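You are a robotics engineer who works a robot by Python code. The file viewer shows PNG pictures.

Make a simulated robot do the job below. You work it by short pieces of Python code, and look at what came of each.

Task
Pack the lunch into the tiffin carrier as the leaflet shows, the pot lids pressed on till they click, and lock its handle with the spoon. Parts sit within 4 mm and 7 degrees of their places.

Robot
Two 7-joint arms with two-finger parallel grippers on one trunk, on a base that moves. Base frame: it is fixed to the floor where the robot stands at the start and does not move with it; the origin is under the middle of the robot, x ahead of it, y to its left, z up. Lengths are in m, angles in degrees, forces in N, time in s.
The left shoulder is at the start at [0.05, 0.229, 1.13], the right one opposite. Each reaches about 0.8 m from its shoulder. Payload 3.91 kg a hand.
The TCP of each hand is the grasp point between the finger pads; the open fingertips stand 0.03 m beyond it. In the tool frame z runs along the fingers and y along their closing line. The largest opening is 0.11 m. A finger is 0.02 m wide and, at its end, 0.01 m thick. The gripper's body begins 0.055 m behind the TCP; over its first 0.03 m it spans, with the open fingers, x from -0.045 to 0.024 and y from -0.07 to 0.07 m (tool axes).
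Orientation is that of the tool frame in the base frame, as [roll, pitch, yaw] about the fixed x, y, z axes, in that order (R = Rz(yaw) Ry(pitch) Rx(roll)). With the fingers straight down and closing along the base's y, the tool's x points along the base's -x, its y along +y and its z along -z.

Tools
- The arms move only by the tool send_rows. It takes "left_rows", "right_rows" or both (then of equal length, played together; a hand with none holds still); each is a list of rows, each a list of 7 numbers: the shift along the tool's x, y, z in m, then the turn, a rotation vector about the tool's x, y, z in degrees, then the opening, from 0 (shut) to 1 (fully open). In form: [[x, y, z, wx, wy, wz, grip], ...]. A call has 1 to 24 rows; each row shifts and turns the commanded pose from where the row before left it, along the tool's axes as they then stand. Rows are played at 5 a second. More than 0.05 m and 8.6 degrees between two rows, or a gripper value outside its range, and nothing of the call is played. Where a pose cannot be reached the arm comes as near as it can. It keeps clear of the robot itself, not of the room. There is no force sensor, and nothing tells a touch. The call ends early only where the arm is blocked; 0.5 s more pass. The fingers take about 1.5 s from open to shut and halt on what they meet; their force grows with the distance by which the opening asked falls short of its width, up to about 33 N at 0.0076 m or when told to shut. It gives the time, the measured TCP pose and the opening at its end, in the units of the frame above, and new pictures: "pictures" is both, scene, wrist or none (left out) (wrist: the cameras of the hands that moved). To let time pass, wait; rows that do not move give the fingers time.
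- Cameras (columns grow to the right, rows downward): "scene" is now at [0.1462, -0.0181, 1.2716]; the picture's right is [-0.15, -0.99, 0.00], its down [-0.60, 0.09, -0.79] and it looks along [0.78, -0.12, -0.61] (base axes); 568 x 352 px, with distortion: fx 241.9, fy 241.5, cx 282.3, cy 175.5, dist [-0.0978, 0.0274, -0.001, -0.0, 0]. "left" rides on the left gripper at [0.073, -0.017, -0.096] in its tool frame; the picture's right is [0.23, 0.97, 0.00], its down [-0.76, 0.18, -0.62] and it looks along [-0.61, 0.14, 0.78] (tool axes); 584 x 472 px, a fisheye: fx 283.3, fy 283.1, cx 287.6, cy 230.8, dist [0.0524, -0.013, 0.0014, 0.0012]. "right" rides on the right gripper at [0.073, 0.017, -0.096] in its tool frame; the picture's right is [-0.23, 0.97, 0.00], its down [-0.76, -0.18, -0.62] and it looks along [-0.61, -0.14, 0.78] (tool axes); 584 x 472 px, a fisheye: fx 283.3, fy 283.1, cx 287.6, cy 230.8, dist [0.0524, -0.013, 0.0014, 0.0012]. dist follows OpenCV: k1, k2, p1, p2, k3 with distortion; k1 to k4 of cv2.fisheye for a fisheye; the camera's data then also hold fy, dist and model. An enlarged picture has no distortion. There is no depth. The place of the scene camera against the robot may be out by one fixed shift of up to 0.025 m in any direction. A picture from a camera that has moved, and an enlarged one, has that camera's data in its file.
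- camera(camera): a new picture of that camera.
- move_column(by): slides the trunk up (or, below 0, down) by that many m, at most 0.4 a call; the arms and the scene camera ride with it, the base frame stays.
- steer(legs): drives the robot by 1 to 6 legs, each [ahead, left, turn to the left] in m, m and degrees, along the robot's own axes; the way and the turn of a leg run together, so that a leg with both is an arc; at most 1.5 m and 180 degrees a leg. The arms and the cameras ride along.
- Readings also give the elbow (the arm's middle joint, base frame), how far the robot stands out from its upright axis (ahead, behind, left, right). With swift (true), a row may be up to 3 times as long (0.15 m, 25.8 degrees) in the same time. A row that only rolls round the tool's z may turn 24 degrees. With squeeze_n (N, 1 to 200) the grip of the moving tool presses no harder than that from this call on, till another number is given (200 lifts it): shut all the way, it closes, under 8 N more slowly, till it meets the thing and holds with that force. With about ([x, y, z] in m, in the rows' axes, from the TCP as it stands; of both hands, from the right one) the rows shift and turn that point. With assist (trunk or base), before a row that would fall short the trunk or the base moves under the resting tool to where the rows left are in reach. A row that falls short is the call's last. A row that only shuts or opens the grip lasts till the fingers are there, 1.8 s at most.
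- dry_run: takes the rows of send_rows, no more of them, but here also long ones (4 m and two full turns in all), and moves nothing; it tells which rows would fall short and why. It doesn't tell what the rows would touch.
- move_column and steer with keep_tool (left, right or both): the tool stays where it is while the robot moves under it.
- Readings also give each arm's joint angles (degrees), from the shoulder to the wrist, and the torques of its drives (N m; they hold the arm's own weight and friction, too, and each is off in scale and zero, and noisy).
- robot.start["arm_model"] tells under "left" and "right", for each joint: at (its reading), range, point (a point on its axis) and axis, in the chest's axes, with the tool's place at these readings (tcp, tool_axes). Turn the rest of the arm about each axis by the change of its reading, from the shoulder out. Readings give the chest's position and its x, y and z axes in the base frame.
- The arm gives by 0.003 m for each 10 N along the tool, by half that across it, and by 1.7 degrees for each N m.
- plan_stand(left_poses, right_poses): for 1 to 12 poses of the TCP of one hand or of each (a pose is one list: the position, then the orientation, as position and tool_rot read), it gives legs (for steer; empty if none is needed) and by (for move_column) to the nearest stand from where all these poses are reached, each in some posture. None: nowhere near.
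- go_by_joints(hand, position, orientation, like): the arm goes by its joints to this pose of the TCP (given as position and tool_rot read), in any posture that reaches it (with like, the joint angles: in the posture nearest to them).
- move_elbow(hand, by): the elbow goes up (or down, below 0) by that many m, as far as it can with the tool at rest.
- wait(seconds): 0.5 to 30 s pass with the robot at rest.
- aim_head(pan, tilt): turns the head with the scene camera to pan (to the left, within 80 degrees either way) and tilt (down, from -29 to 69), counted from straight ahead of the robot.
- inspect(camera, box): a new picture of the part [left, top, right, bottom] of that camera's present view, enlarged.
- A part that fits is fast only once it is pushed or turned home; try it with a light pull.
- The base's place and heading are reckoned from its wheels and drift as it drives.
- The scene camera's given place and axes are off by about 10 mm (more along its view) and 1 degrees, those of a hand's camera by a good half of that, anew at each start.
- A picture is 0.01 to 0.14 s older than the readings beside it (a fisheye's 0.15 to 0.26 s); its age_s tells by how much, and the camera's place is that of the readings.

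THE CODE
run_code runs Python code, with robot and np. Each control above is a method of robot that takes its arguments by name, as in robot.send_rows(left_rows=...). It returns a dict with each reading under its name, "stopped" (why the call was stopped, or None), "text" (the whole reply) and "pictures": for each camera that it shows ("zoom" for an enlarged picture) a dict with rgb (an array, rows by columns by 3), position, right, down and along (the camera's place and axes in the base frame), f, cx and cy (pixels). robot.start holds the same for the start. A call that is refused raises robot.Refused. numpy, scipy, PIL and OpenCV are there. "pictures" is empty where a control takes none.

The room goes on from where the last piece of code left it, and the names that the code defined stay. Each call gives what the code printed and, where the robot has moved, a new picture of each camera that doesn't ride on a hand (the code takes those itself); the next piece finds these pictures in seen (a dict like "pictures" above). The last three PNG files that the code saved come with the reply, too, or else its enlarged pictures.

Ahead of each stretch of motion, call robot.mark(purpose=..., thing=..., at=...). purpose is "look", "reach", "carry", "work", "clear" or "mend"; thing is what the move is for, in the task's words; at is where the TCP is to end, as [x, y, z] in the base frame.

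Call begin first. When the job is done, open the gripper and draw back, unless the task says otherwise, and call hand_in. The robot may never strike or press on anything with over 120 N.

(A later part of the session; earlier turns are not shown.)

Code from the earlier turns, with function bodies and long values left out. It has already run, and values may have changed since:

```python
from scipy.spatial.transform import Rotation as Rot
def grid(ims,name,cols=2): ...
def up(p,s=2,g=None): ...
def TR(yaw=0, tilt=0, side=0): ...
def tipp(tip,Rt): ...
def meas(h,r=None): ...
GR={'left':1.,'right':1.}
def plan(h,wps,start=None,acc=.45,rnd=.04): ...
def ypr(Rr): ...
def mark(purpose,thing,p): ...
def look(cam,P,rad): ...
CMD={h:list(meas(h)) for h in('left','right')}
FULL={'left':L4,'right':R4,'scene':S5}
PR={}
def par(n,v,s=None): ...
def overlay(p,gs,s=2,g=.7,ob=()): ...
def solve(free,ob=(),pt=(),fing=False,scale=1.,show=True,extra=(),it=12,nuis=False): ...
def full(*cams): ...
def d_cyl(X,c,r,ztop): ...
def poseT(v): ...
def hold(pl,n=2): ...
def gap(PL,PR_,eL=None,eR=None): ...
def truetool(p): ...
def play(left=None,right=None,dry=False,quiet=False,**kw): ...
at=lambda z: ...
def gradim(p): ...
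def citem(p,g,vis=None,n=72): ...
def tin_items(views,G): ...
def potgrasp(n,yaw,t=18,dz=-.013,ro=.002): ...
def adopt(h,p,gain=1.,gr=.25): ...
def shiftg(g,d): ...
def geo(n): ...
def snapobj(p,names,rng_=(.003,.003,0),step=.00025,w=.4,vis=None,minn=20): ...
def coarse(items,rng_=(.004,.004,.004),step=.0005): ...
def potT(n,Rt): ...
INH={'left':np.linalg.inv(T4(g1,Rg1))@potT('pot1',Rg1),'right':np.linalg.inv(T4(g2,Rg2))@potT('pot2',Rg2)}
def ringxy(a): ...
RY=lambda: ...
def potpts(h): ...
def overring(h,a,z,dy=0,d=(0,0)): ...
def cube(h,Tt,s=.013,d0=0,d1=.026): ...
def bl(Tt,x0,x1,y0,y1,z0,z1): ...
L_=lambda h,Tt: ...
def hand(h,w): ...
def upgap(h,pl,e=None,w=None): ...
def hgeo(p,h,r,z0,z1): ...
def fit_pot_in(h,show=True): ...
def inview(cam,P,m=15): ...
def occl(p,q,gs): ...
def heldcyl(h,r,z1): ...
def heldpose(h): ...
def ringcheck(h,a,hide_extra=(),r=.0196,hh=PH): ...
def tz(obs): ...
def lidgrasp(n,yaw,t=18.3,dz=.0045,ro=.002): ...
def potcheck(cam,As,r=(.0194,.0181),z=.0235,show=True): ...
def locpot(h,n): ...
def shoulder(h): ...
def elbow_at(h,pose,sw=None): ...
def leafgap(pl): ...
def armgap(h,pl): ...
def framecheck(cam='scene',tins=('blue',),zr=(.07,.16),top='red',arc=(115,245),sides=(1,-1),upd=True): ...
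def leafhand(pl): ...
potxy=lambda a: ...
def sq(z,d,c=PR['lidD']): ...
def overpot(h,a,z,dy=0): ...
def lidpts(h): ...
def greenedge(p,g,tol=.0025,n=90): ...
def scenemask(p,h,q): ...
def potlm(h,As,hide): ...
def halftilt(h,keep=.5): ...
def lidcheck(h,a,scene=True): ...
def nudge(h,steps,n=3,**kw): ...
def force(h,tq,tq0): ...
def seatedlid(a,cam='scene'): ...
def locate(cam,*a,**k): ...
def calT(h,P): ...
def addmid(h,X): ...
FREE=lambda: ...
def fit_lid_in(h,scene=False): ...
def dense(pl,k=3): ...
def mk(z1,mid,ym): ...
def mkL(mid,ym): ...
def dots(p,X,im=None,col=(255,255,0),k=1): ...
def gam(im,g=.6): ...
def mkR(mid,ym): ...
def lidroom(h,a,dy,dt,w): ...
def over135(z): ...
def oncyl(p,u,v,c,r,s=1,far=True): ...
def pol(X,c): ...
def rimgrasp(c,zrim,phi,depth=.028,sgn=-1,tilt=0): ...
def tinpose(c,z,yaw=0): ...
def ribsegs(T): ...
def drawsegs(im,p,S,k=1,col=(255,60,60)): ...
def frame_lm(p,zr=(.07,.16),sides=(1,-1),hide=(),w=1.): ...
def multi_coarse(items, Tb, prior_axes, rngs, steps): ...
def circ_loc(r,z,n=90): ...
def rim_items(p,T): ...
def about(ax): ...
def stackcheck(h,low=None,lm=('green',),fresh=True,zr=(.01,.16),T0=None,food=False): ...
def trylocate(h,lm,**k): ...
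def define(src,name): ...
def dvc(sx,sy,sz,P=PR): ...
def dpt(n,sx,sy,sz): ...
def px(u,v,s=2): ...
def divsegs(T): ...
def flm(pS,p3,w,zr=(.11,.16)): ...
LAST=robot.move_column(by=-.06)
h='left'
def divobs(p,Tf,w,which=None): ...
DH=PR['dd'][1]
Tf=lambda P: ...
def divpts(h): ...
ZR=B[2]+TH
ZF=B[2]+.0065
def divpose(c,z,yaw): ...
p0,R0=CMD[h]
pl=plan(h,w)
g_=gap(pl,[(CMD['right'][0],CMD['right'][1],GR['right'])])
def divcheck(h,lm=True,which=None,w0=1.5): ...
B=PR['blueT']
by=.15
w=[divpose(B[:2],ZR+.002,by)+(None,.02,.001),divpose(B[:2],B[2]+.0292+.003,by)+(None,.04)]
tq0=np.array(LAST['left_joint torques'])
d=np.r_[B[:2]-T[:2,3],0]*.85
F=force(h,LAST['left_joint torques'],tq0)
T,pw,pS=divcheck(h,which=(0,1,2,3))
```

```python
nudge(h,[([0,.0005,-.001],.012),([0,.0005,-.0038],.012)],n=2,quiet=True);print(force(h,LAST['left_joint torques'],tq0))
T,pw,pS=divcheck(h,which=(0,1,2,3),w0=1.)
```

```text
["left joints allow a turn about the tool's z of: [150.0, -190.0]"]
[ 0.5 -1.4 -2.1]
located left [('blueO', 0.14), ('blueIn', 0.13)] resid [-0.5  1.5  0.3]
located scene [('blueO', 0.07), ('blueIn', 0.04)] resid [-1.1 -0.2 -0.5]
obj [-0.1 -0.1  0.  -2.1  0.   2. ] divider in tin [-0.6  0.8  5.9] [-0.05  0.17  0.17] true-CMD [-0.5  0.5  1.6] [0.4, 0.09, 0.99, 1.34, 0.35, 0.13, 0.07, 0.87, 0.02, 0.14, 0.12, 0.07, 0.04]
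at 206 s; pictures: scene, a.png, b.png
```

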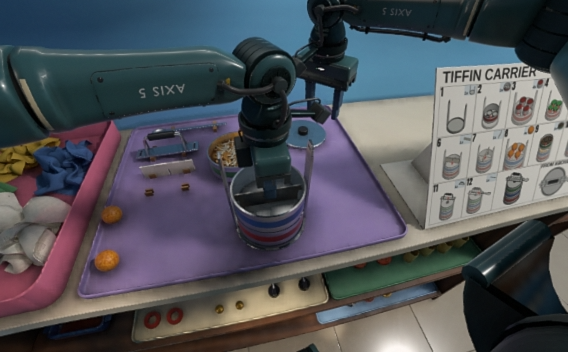

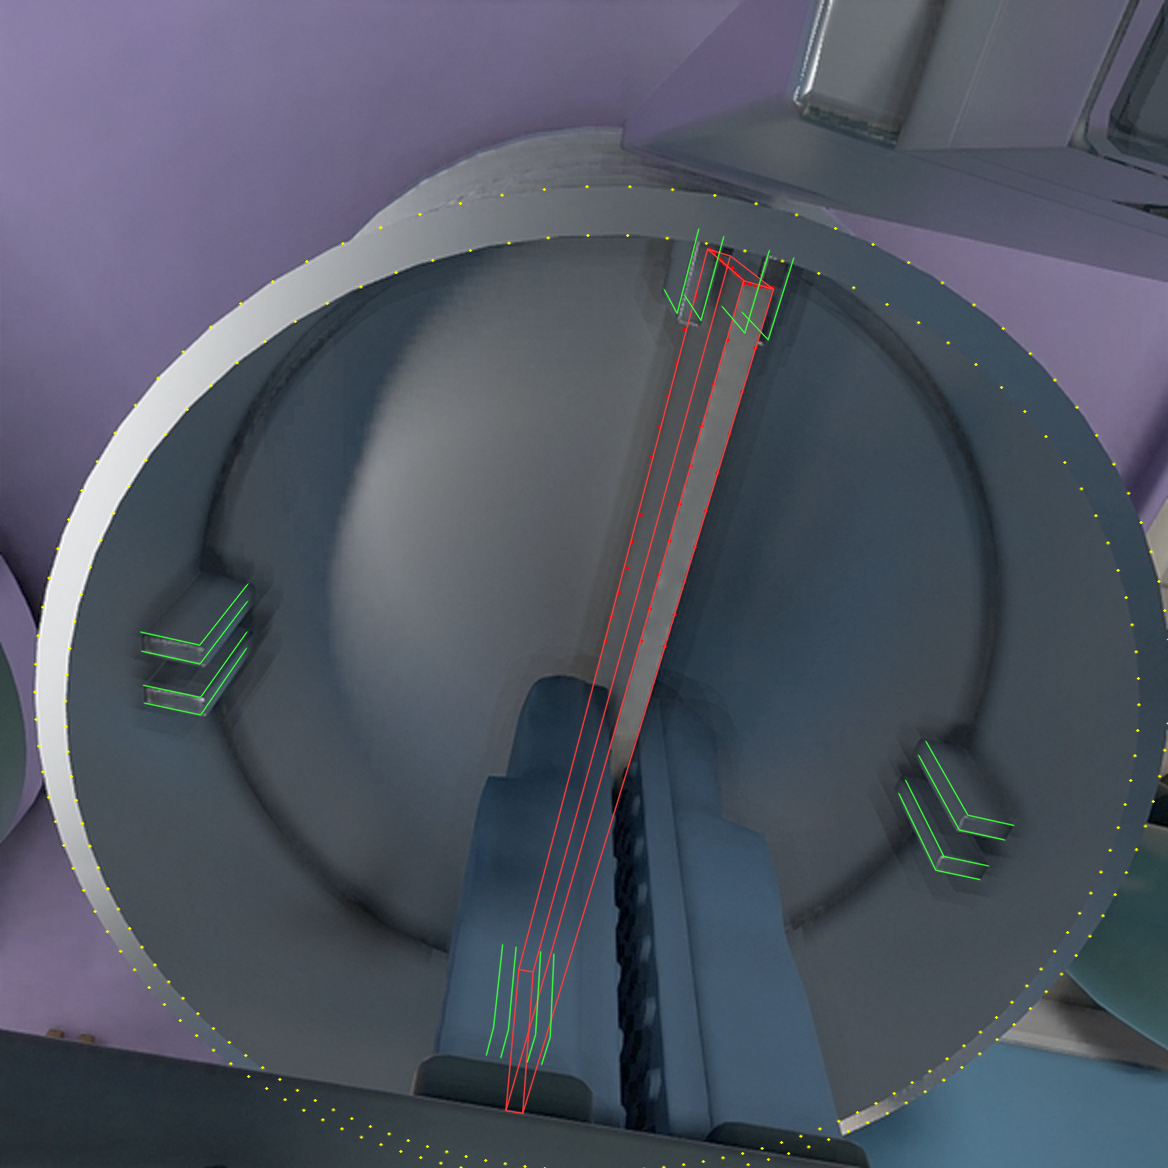

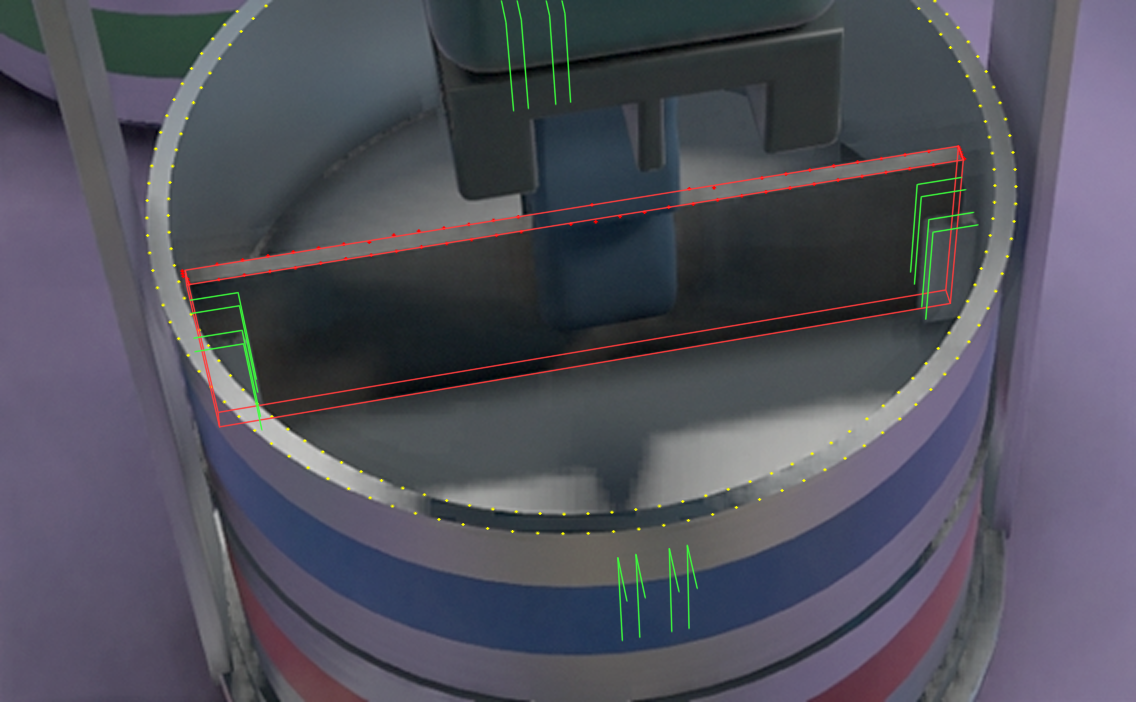

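```python
D1=T.copy();ZF=B[2]+.0059
p0,R0=CMD[h];p0=p0+[0,0,.001]
T2=poseT(PR['dv2']);gR=TR(90+np.degrees(PR['dv2'][5]),0);gp=tipp(T2[:3,3]+T2[:3,1]*.017+[0,0,DH-.016],gR)
g0=GR[h];GR[h]=.012/.11
pl=plan(h,[(p0+[0,0,.045],R0,.012,.10,.01),(np.array([.603,-.16,1.03]),R0,.014,.18,.015),(np.array([.606,-.07,1.03]),R0,.018,.22,.03),(np.r_[gp[:2]+[-.02,-.005],.985],gR,.022,.22,.04),(gp+[0,0,.022],gR,.022,.15)],start=(p0,R0));GR[h]=g0
print(upgap(h,dense(pl,2)),gap(pl,[(CMD['right'][0],CMD['right'][1],GR['right'])]),elbow_at(h,(gp,gR,0))[2],max(elbow_at(h,q)[2] for q in pl))
play(left=pl+[(gp,gR,.1)],dry=True)
```

```text
[21, 22, 26, 30, 36, 38, 42, 35, 24, 13, 14, 23, 36, 45, 60, 79, 98, 118, 138, 148, 157, 162, 166, 168, 170] [70, 67, 61, 40, 31, 54, 75, 97, 126, 160, 179, 190, 196] 0.5982581691988522 0.5959786245905422
every row is in reach
at 206 s; pictures: scene
```

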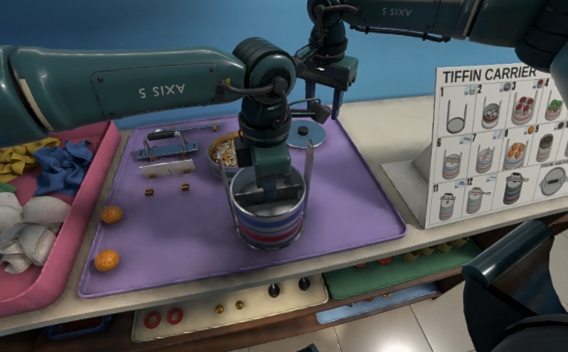

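```python
g0=GR[h];GR[h]=.012/.11
pl=plan(h,[(p0+[0,0,.045],R0,.012,.10,.01),(np.array([.603,-.155,1.035]),R0,.012,.18,.015),(np.array([.615,-.07,1.03]),R0,.016,.22,.03),(np.r_[gp[:2]+[-.02,-.005],.985],gR,.022,.22,.04),(gp+[0,0,.022],gR,.022,.15)],start=(p0,R0));GR[h]=g0
print(min(upgap(h,dense(pl,3))),min(gap(dense(pl,2),[(CMD['right'][0],CMD['right'][1],GR['right'])])))
mark('clear','divider',p0+[0,0,.045])
play(left=[(p0,R0,0.),(p0,R0,.012/.11)],quiet=True)
mark('reach','divider',gp)
play(left=hold(pl,3))
full(h);D4=look(h,T2[:3,3]+[0,0,.025],.07)
for w in(2.5,1.2,.5): ob2=divobs(D4,lambda P:poseT(P['dv2']),w);rs=solve([],ob2,nuis=True,show=False)
print(np.round(1e3*(truetool(FULL[h])[:3,3]-CMD[h][0]),1),ypr(truetool(FULL[h])[:3,:3]),[round(float(np.median(abs(r))),2) for r in rs])
full('scene');ps2,os_=locate('scene',tins=('blue','green'));pS=look('scene',D1[:3,3]+[0,0,.02],.07)
par('d1',np.zeros(6),[.001,.002,.0002,.001,.02,.01]);Tf1=lambda P:D1@poseT(P['d1'])
for w in(1.2,.5): oS=divobs(pS,Tf1,w,(0,1,2,3,4));solve(['d1'],oS+os_,nuis=True,show=False)
D=np.linalg.inv(poseT(PR['blueT']))@Tf1(PR);print(np.round(1e3*D[:3,3],1),np.round(Rot.from_matrix(D[:3,:3]).as_euler('xyz',degrees=True),2))
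grid([drawsegs(overlay(D4,[],1,ob=ob2),D4,divsegs(T2),1),FULL[h]['rgb']],'a.png',2);grid([drawsegs(drawsegs(overlay(pS,[],2,ob=oS),pS,divsegs(Tf1(PR)),2),pS,ribsegs(poseT(PR['blueT'])),2,(60,255,60))],'b.png',1)
```

```text
19 31
["left joints allow a turn about the tool's z of: [150.0, -190.0]"]
["left joints allow a turn about the tool's z of: [100.0, -240.0]"]
left [0.7215 0.0599 0.9375] [90.3  0.3  0.1] err mm [-1.2 -2.8 -0.1] deg [ 0.3  -0.1  -0.03] open 0.0212 q [87.6, -4.1, -99.6, 33.8, -83.7, 82.8, -66.0] elb [0.4409 0.163  1.1626]
[-0.5 -1.7 -0.6] [90.2   0.26  0.21] [0.27, 0.23, 0.1, 0.18, 0.81, 0.1]
located scene [('blueO', 0.11), ('blueIn', 0.03), ('green', 0.1), ('greenI', 0.12), ('ball1', 0.15), ('ball2', 0.37), ('ball3', 0.17)] resid [-1.4  0.  -0.3]
[-0.7  0.5  5.9] [-0.04  0.24  0.06]
at 210 s; pictures: scene, a.png, b.png
```

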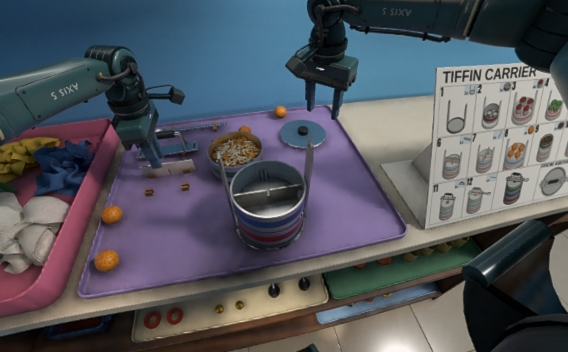

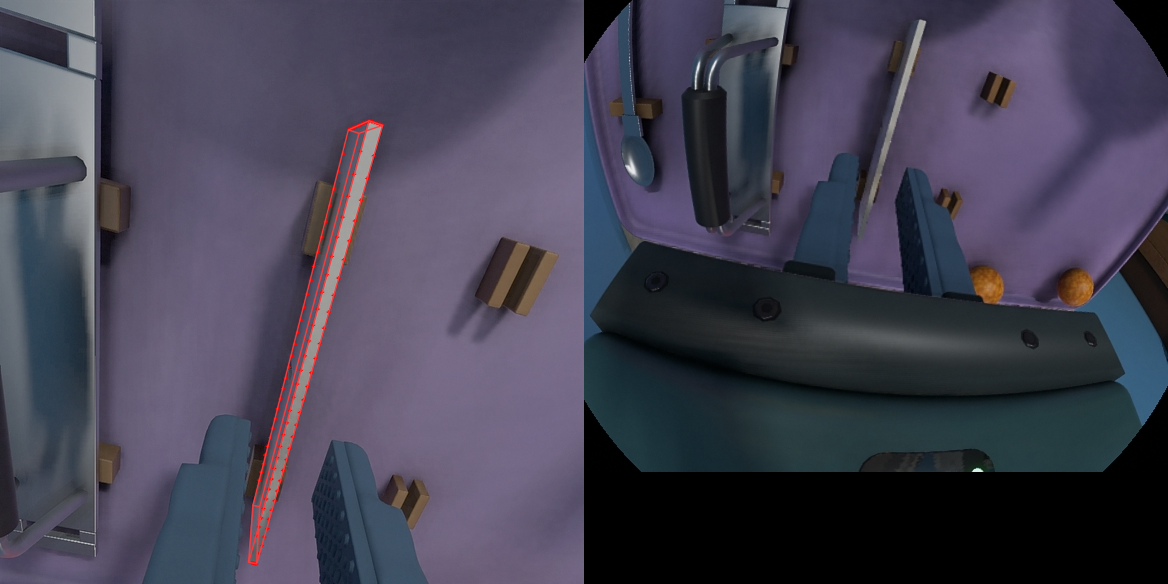

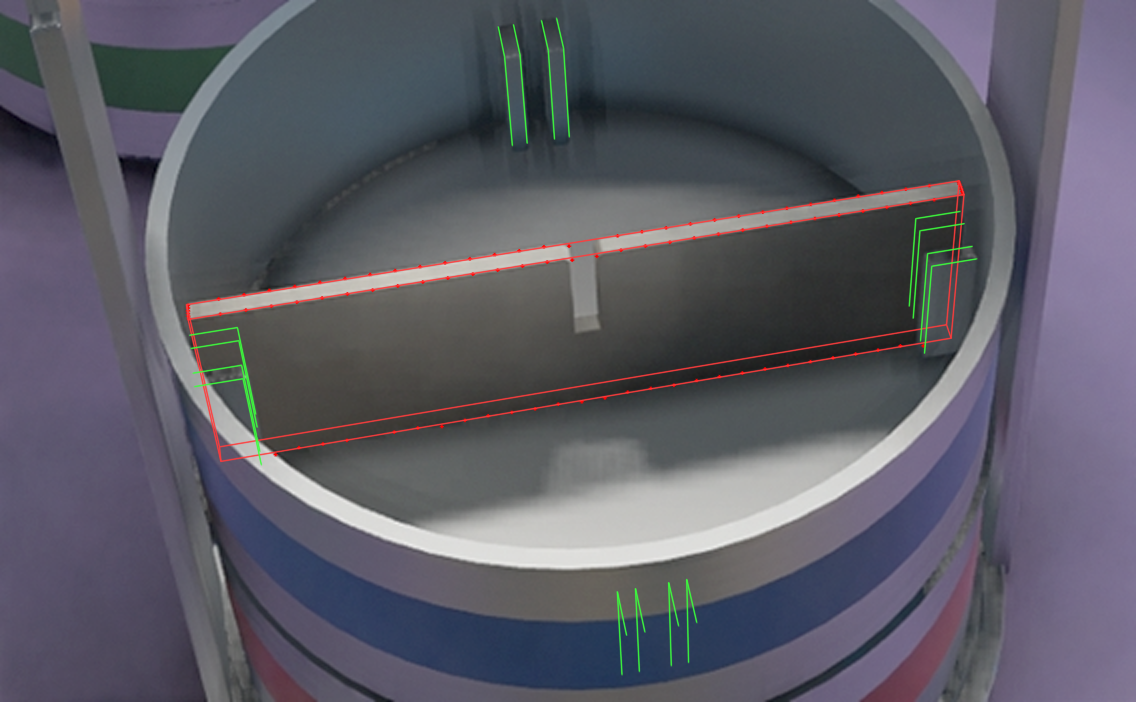

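```python
D1=Tf1(PR).copy();PR['d1'][:]=0
HV={}
HV['a_h']=look(h,[.797,.055,.90],.09);HV['a_hl']=look(h,[.797,.12,.885],.025);HV['a_hr']=look(h,[.797,-.008,.885],.025);HV['a_s']=look(h,[.883,.06,.882],.055);HV['a_s2']=look(h,[.883,.0,.882],.06)
HV['s_h']=look('scene',[.797,.055,.90],.09);HV['s_s']=look('scene',[.883,0.0,.882],.11)
REFA=list(ob2);REFS=list(os_)
adopt(h,FULL[h],.7,.3)
pl=plan(h,[(gp+[0,0,.006],gR,.015,.05,.002),(gp,gR,.012,.03)]);play(left=pl+[pl[-1],(gp,gR,0.),(gp,gR,0.)])
full(h);D5=look(h,T2[:3,3]+[0,-.02,.025],.05)
for w in(2.,1.,.5): ob2=divobs(D5,lambda P:poseT(P['dv2']),w);rs=solve([],ob2,nuis=True,show=False)
INH[h]=np.linalg.inv(truetool(FULL[h]))@T2;print(np.round(1e3*INH[h][:3,3],1),np.round(INH[h][:3,:3],3))
HV['b_h']=look(h,[.797,.055,.90],.09);HV['b_s']=look(h,[.883,.06,.882],.055);REFB=list(ob2)
grid([drawsegs(overlay(D5,[],1,ob=ob2),D5,divsegs(T2),1)]+[up(HV[k],1,.8) for k in('a_h','a_hl','a_hr','a_s','a_s2')],'a.png',3)
```

```text
adopt left [-0.5 -1.7 -0.6] [ 0.26 -0.2  -0.13]
["left joints allow a turn about the tool's z of: [100.0, -240.0]"]
left [0.7226 0.0615 0.9167] [90.3 -0.1 -0.2] err mm [-0.1 -1.2  1.1] deg [-0.1   0.2  -0.03] open 0.0019 q [85.4, -5.3, -99.9, 30.5, -84.0, 81.4, -67.9] elb [0.4402 0.151  1.1505]
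[16.7 -1.1 50.1] [[-0.001 -1.     0.002]
 [-1.     0.001  0.009]
 [-0.009 -0.002 -1.   ]]
at 212 s; pictures: scene, a.png
```

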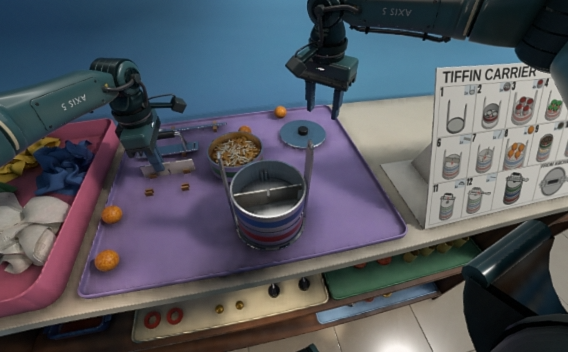

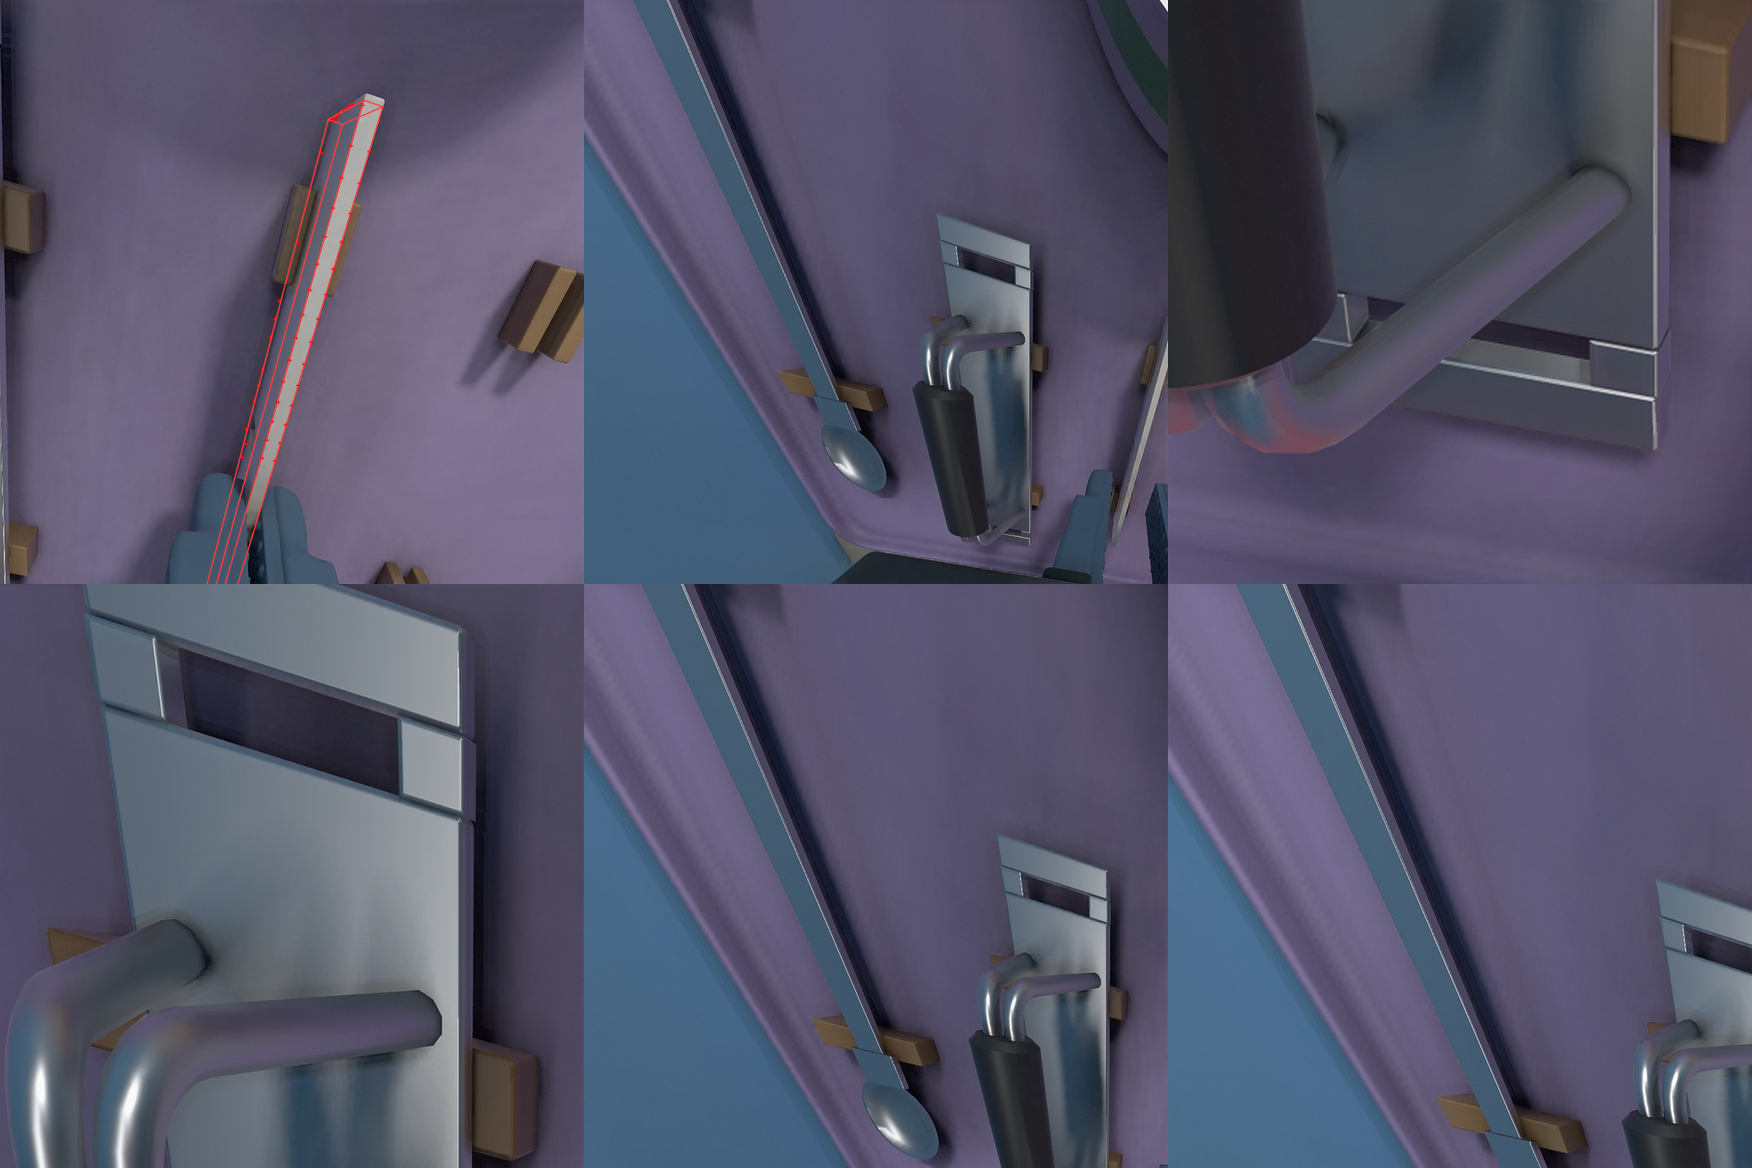

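```python
INH[h][:3,:3]=np.array([[0,-1.,0],[-1,0,0],[0,0,-1]])@Rot.from_euler('x',.001).as_matrix();INH[h][1,3]=-.0003;INH[h][0,3]=.0175
p0,R0=CMD[h];C2=D1[:2,3].copy();y2=90+by
RH=[(CMD['right'][0],CMD['right'][1],GR['right'])]
w=[(p0+[0,0,.035],R0,None,.08,.01),divpose([.64,.035],.975,15)+(None,.22,.05),divpose([.50,-.02],.985,35)+(None,.22,.05),divpose([.485,-.135],.985,65)+(None,.2,.03),divpose(C2+[-.02,0],.982,y2)+(None,.14,.012),divpose(C2,.979,y2)+(None,.08,.006),divpose(C2,ZR+.003,y2)+(None,.04)]
pl=plan(h,w);print(len(pl),upgap(h,dense(pl,2),divpts(h)),[int(1e3*d_cyl(divpts(h)@q[1].T+q[0],B,.0643,ZR)) for q in pl],gap(pl,RH))
w2=[(p0+[0,0,.035],R0,None,.08,.01),divpose([.66,.0],1.03,30)+(None,.22,.05),divpose([.57,-.09],1.08,70)+(None,.22,.03),divpose(C2,1.07,y2)+(None,.2,.02),divpose(C2,ZR+.003,y2)+(None,.14)]
pl2=plan(h,w2);print(len(pl2),upgap(h,dense(pl2,2),divpts(h)),gap(pl2,RH))
play(left=pl+[divpose(C2,ZF,y2)+(0,)],dry=True);print(upgap(h,[divpose(C2,ZF+dz,y2)+(0.1,) for dz in(0,.01,.02,.03)]))
```

```text
22 [170, 170, 170, 167, 163, 154, 146, 135, 125, 114, 101, 85, 71, 56, 44, 36, 29, 20, 12, 3, 2, 9, 17, 26, 35, 41, 48, 48, 47, 46, 44, 43, 42, 41, 40, 40, 40, 39, 38, 37, 35, 32, 29] [164, 163, 158, 142, 122, 99, 75, 53, 38, 25, 17, 17, 17, 17, 16, 16, 15, 15, 14, 13, 9, 2] [199, 194, 188, 179, 173, 170, 167, 169, 173, 168, 154, 141, 129, 121, 113, 107, 101, 97, 93, 87, 80, 78]
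20 [170, 170, 170, 167, 164, 155, 148, 137, 127, 121, 117, 114, 114, 112, 105, 93, 82, 72, 63, 55, 46, 37, 32, 28, 29, 28, 33, 42, 53, 58, 61, 56, 54, 52, 48, 47, 40, 35, 29] [199, 194, 188, 176, 168, 167, 169, 167, 162, 160, 157, 155, 148, 135, 126, 117, 107, 91, 81, 78]
every row is in reach
[11, 11, 11, 14]
at 212 s; pictures: scene
```

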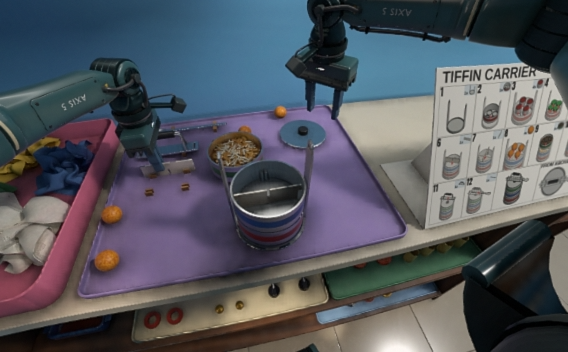

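```python
play(left=pl2+[divpose(C2,ZF,y2)+(0,)],dry=True)
mark('carry','divider',divpose(C2,ZF,y2)[0])
play(left=hold(pl2,3))
def divcheck2(h,w0=2.,ww=1.5,whichS=(0,1,2,3),whichW=(0,1,2,3,4,5,6),fresh=True):
    if fresh: full(h);full('scene')
    Td=heldpose(h)
    ps,ol=locate(h,tins=('blue',),use_loose=False);ps2,os_=locate('scene',tins=('blue',),use_loose=False)
    Td=heldpose(h);pw=look(h,Td[:3,3]+[0.01,0,.02],.07);pS=look('scene',Td[:3,3]+[0,0,.01],.07)
    par('obj',np.zeros(6),[.001,.001,.0004,.003,.003,.005]);Tf=lambda P:Td@poseT(P['obj'])
    for w in(1.,.5,.3): ow=divobs(pw,Tf,ww*w,whichW);oS=divobs(pS,Tf,w0*w,whichS);rs=solve(['obj'],ow+oS+ol+os_,nuis=True,show=False)
    T=Tf(PR);Tb=poseT(PR['blueT']);D=np.linalg.inv(Tb)@T
    print('obj',np.round(1e3*PR['obj'],1),'divider in tin',np.round(1e3*D[:3,3],1),np.round(Rot.from_matrix(D[:3,:3]).as_euler('xyz',degrees=True),2),'true-CMD',np.round(1e3*(truetool(FULL[h])[:3,3]-CMD[h][0]),1),[round(float(np.median(abs(r))),2) for r in rs])
    notch=np.array([[dvc(s,0,1)+[0,y,0],dvc(s,0,.5)+[0,y,0]] for s in(1,-1) for y in(-.0017,.0017)])@D1[:3,:3].T+D1[:3,3]
    ims=[drawsegs(drawsegs(overlay(q,['blueO','blueIn'],2,ob=ow+oS),q,divsegs(T),2),q,np.vstack([ribsegs(Tb),divsegs(D1),notch]),2,(60,255,60)) for q in(pw,pS)]
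    grid(ims[:1],'a.png',1);grid(ims[1:],'b.png',1);return T,pw,pS
T,pw,pS=divcheck2(h)
```

```text
every row is in reach
["left joints allow a turn about the tool's z of: [240.0, -110.0]"]
left [ 0.5359 -0.1682  1.0239] [-179.9    0.    -0.3] err mm [ 1.9 -1.2  3.1] deg [-0.3   0.06 -0.05] open 0.0019 q [107.0, -13.0, -101.5, 77.7, -70.1, 78.9, 73.2] elb [0.43   0.11   1.2628]
located left [('blueO', 0.1), ('blueIn', 0.07)] resid [-0.2 -0.8 -0.1]
located scene [('blueO', 0.05), ('blueIn', 0.06)] resid [-1.1 -0.2 -0.5]
obj [ 0.6  0.1  0.1  1.9 -2.1 -0.7] divider in tin [-0.2 -0.8 56.1] [ 0.28  0.11 89.89] true-CMD [ 0.6 -1.6  1.6] [0.07, 0.06, 0.26, 0.26, 0.23, 0.11, 0.26, 0.07, 0.1, 0.06, 0.04, 0.04]
at 217 s; pictures: scene, a.png, b.png
```

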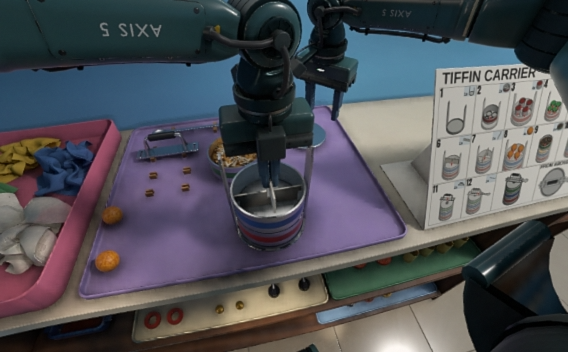

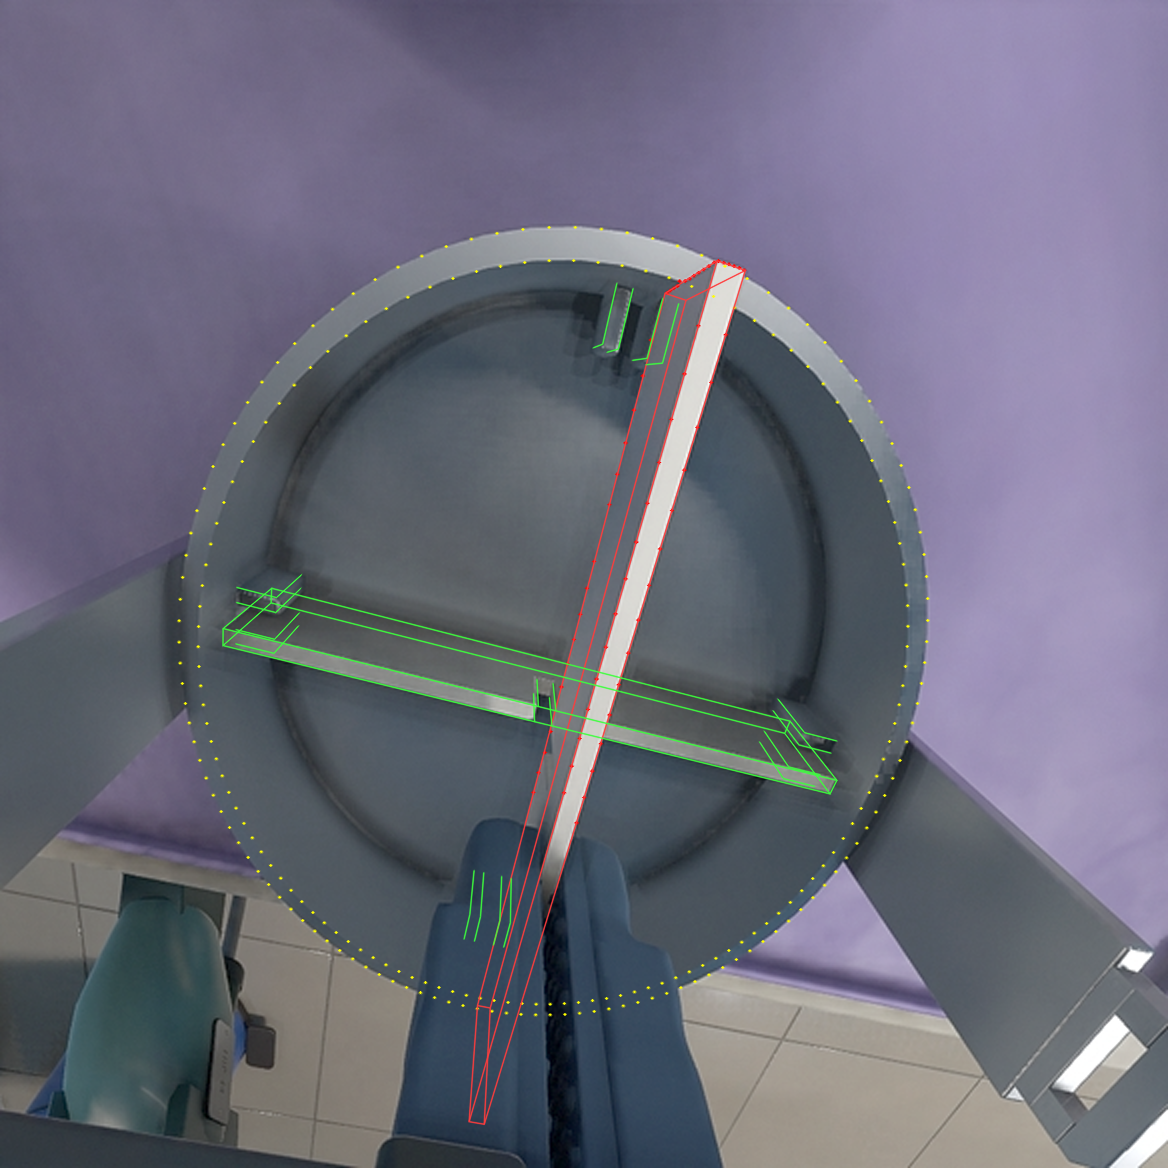

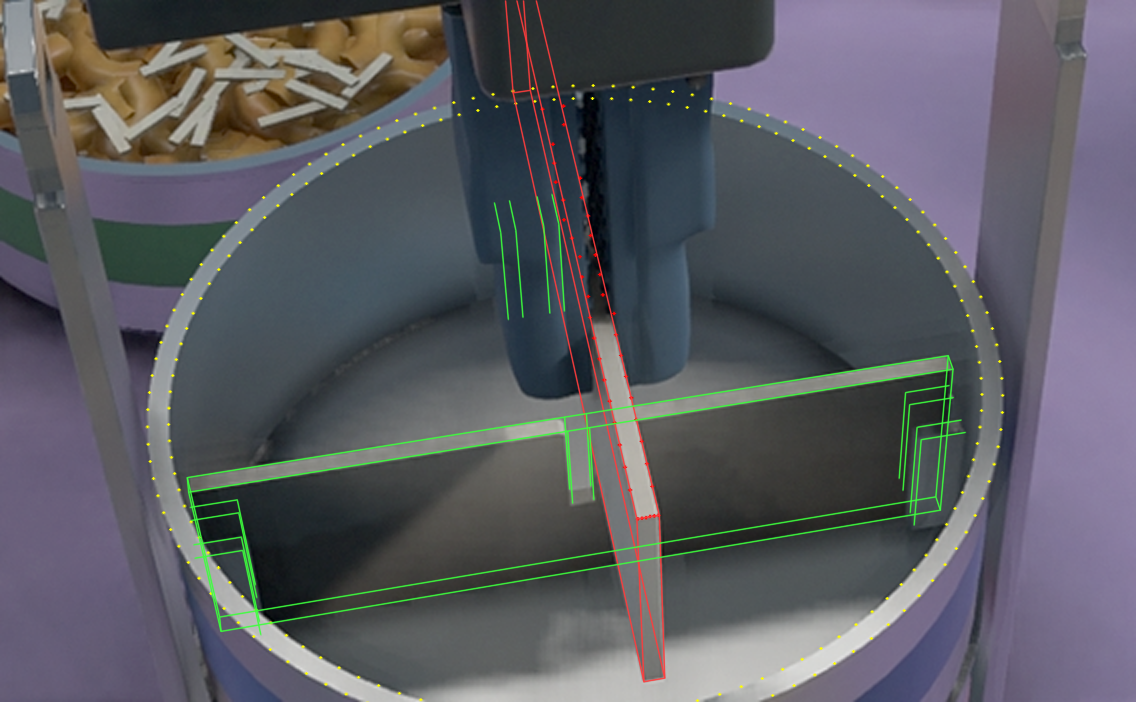

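```python
INH[h]=np.linalg.inv(truetool(FULL[h]))@T
adopt(h,FULL[h],.85,.7)
C2=(D1[:3,3]+D1[:3,2]*DH*.8)[:2]+[0,-.0001]
w=[divpose(C2,ZR+.002,y2)+(None,.02,.001),divpose(C2,ZF+DH+.0025,y2)+(None,.03)]
play(left=hold(plan(h,w),3),quiet=True)
T,pw,pS=divcheck2(h,w0=1.2,ww=.8);print(np.round(1e3*(T[:2,3]-C2),2))
```

```text
adopt left [ 0.6 -1.6  1.6] [-0.27  0.1  -0.08]
["left joints allow a turn about the tool's z of: [240.0, -100.0]"]
located left [('blueO', 0.09), ('blueIn', 0.1)] resid [-0.7 -0.3 -0.4]
located scene [('blueO', 0.05), ('blueIn', 0.05)] resid [-1.1 -0.2 -0.5]
obj [-0.   0.1  0.   0.7 -0.5  0.8] divider in tin [-0.5  1.1 44.1] [ 0.06 -0.11 89.99] true-CMD [0.1 0.7 0.1] [0.04, 0.08, 0.23, 0.09, 0.55, 0.12, 0.26, 0.1, 0.08, 0.1, 0.04, 0.04]
[-0.    0.72]
at 218 s; pictures: scene, a.png, b.png
```

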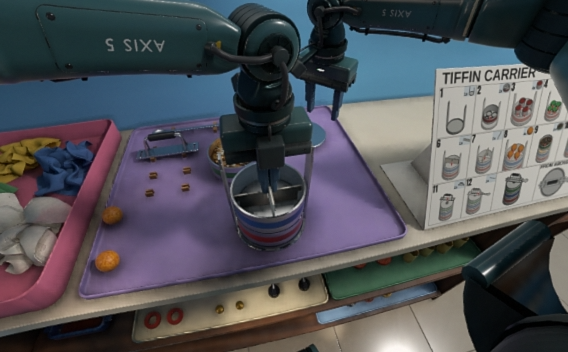

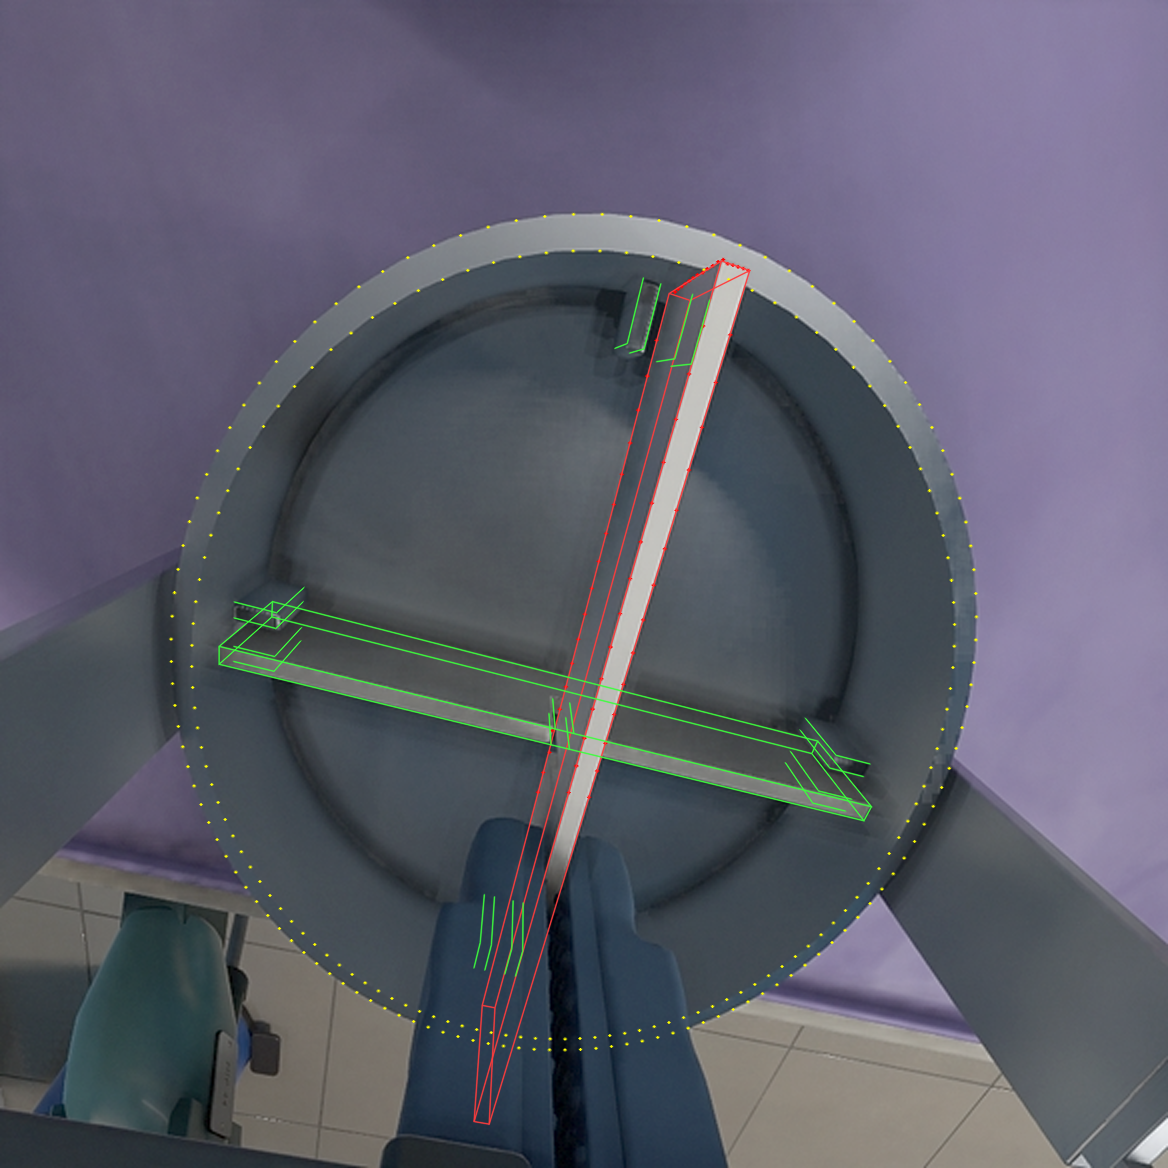

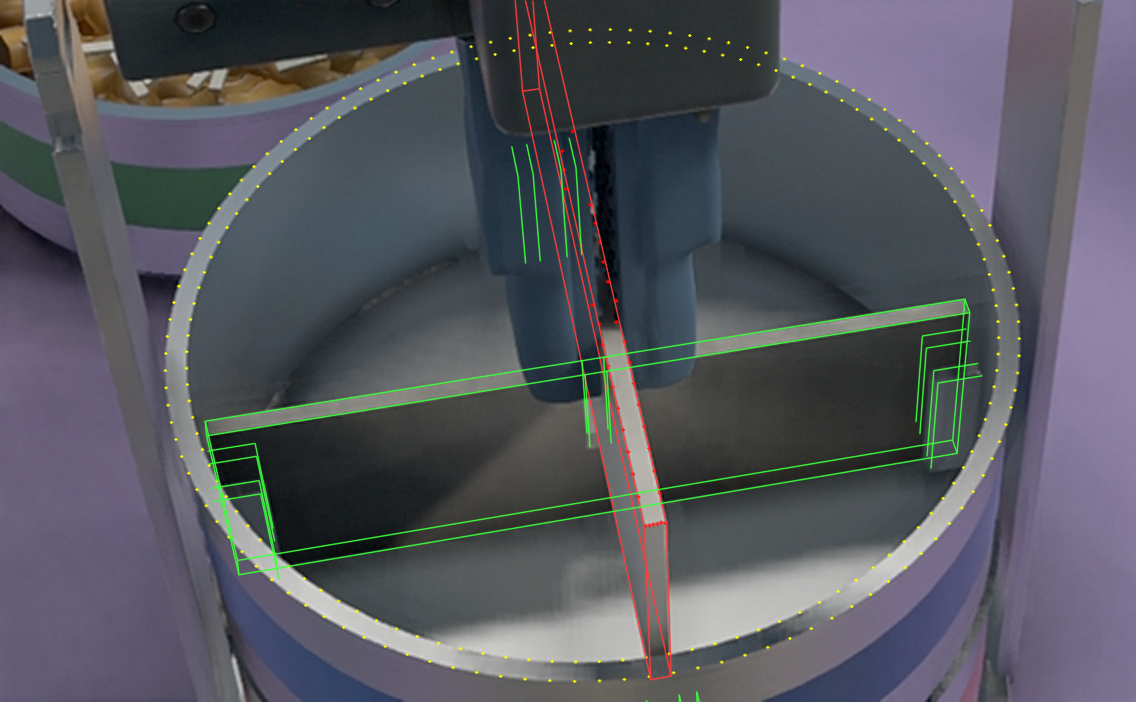

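```python
tq0=np.array(LAST['left_joint torques'])
INH[h]=np.linalg.inv(truetool(FULL[h]))@T
adopt(h,FULL[h],1,0)
mark('work','divider',divpose(C2,ZF,y2)[0])
for st in([([0,-.0007,-.001],.012),([0,-.0007,-.007],.015)],[([0,0,-.0115],.02)],[([0,0,-.0075],.015)],[([0,0,-.0105],.025)]):
    nudge(h,st,n=1,quiet=True);F=force(h,LAST['left_joint torques'],tq0);print(F,np.round(1e3*(meas(h)[0]-CMD[h][0]),1))
    if F[2]<-3.5: break
T,pw,pS=divcheck2(h,w0=1.2,ww=.8,whichW=(0,1,2,3));print(np.round(1e3*(T[:2,3]-C2),2))
```

```text
adopt left [0.1 0.7 0.1] [ 0.05 -0.04 -0.05]
["left joints allow a turn about the tool's z of: [240.0, -100.0]"]
[ 0.9 -0.1 -2.2] [ 0.9 -0.3 -1.1]
["left joints allow a turn about the tool's z of: [240.0, -100.0]"]
[ 0.2 -0.5 -2.9] [0.7 1.5 0.9]
["left joints allow a turn about the tool's z of: [240.0, -100.0]"]
[ 0.8 -0.4 -2. ] [0.2 0.6 0.2]
["left joints allow a turn about the tool's z of: [240.0, -100.0]"]
[ 0.3 -0.6 -2.2] [1.1 2.5 0.8]
located left [('blueO', 0.92), ('blueIn', 1.04)] resid [ 0.4 -1.2  0.2]
located scene [('blueO', 0.16), ('blueIn', 0.08)] resid [-1.4 -0.5 -0.2]
obj [ 0.1 -0.1 -0.  -0.6  0.  -2.9] divider in tin [0.3 0.1 8.2] [ 0.06 -0.07 89.88] true-CMD [ 0.9 -0.3  0.5] [0.24, 0.14, 0.13, 0.55, 0.39, 0.14, 0.98, 0.96, 0.23, 0.19]
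[ 0.89 -0.29]
at 222 s; pictures: scene, a.png, b.png
```

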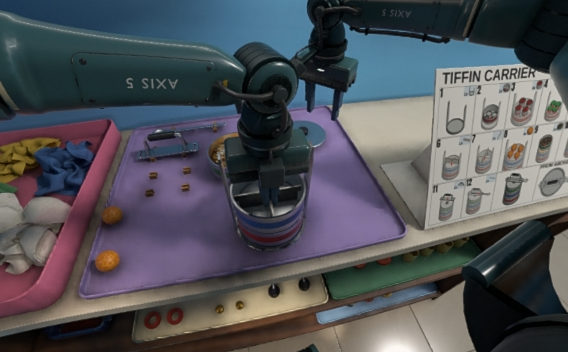

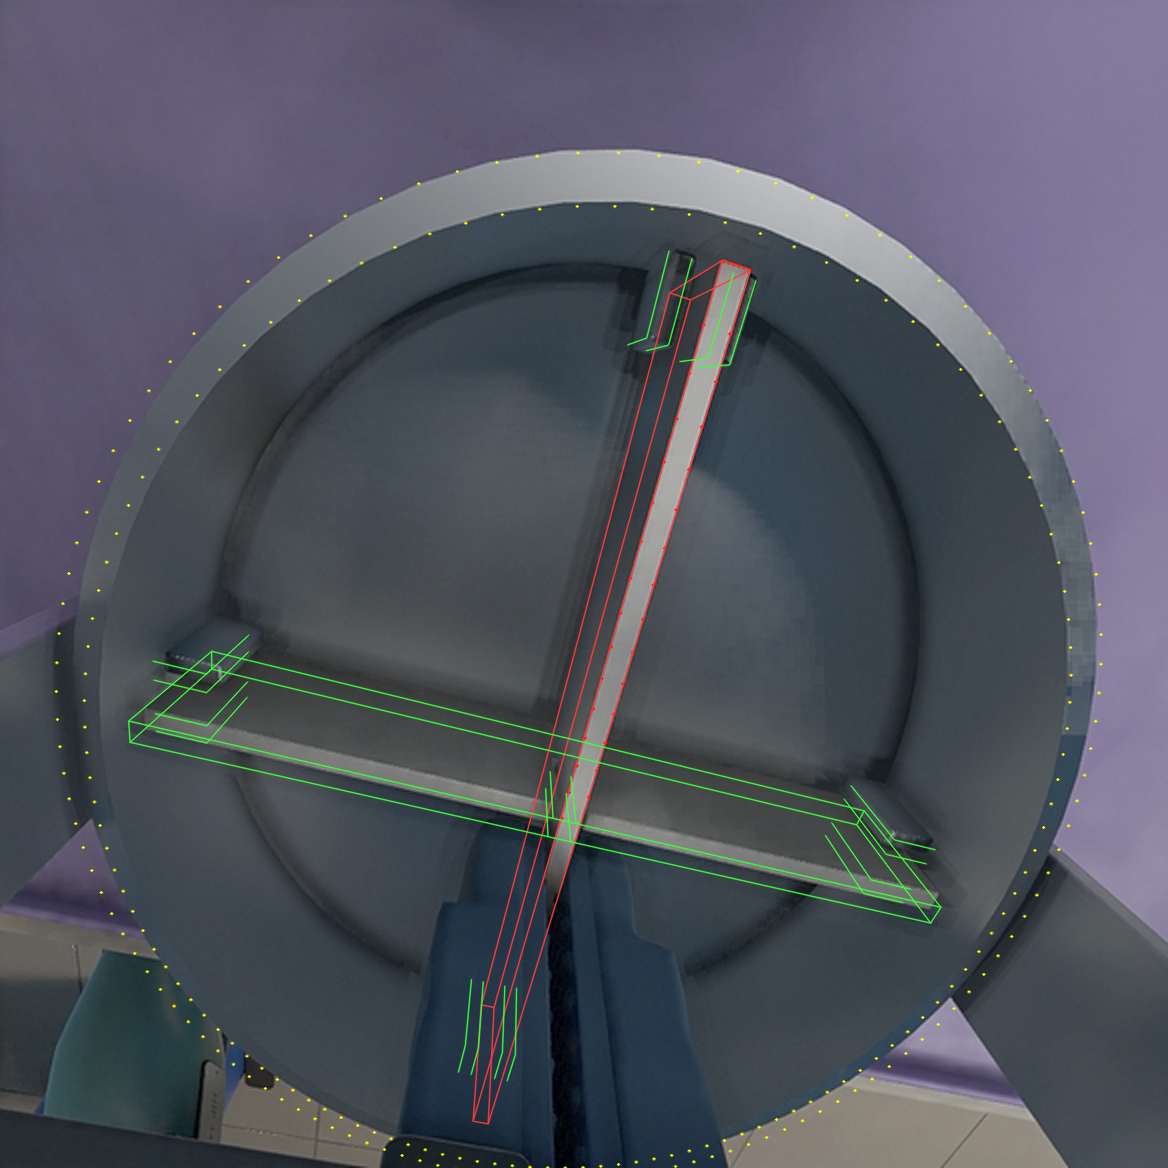

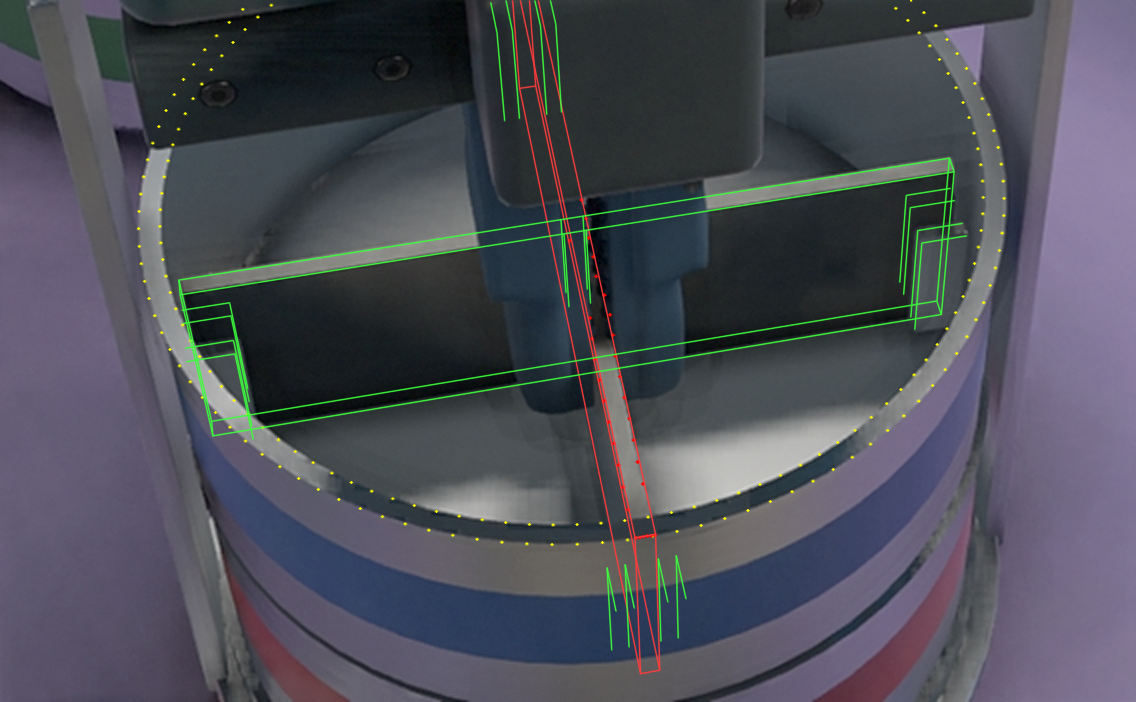

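```python
nudge(h,[([0,0,-.003],.012)],n=3,quiet=True);print(force(h,LAST['left_joint torques'],tq0))
T,pw,pS=divcheck2(h,w0=1.2,ww=.8,whichW=(0,1,2,3));print(np.round(1e3*(T[:2,3]-C2),2))
```

```text
["left joints allow a turn about the tool's z of: [240.0, -100.0]"]
[-0.  -1.1 -4.3]
located left [('blueO', 0.13), ('blueIn', 0.09)] resid [-0.5 -0.7  0.4]
located scene [('blueO', 0.07), ('blueIn', 0.08)] resid [-0.8 -0.5 -0.5]
obj [ 0.   0.   0.2  1.1 -0.  -0.3] divider in tin [-0.5  0.   6.5] [ 0.11 -0.13 90.05] true-CMD [ 0.1 -0.5  1.7] [0.07, 0.12, 0.26, 0.15, 0.17, 0.26, 0.12, 0.09, 0.11, 0.11]
[ 0.11 -0.38]
at 223 s; pictures: scene, a.png, b.png
```

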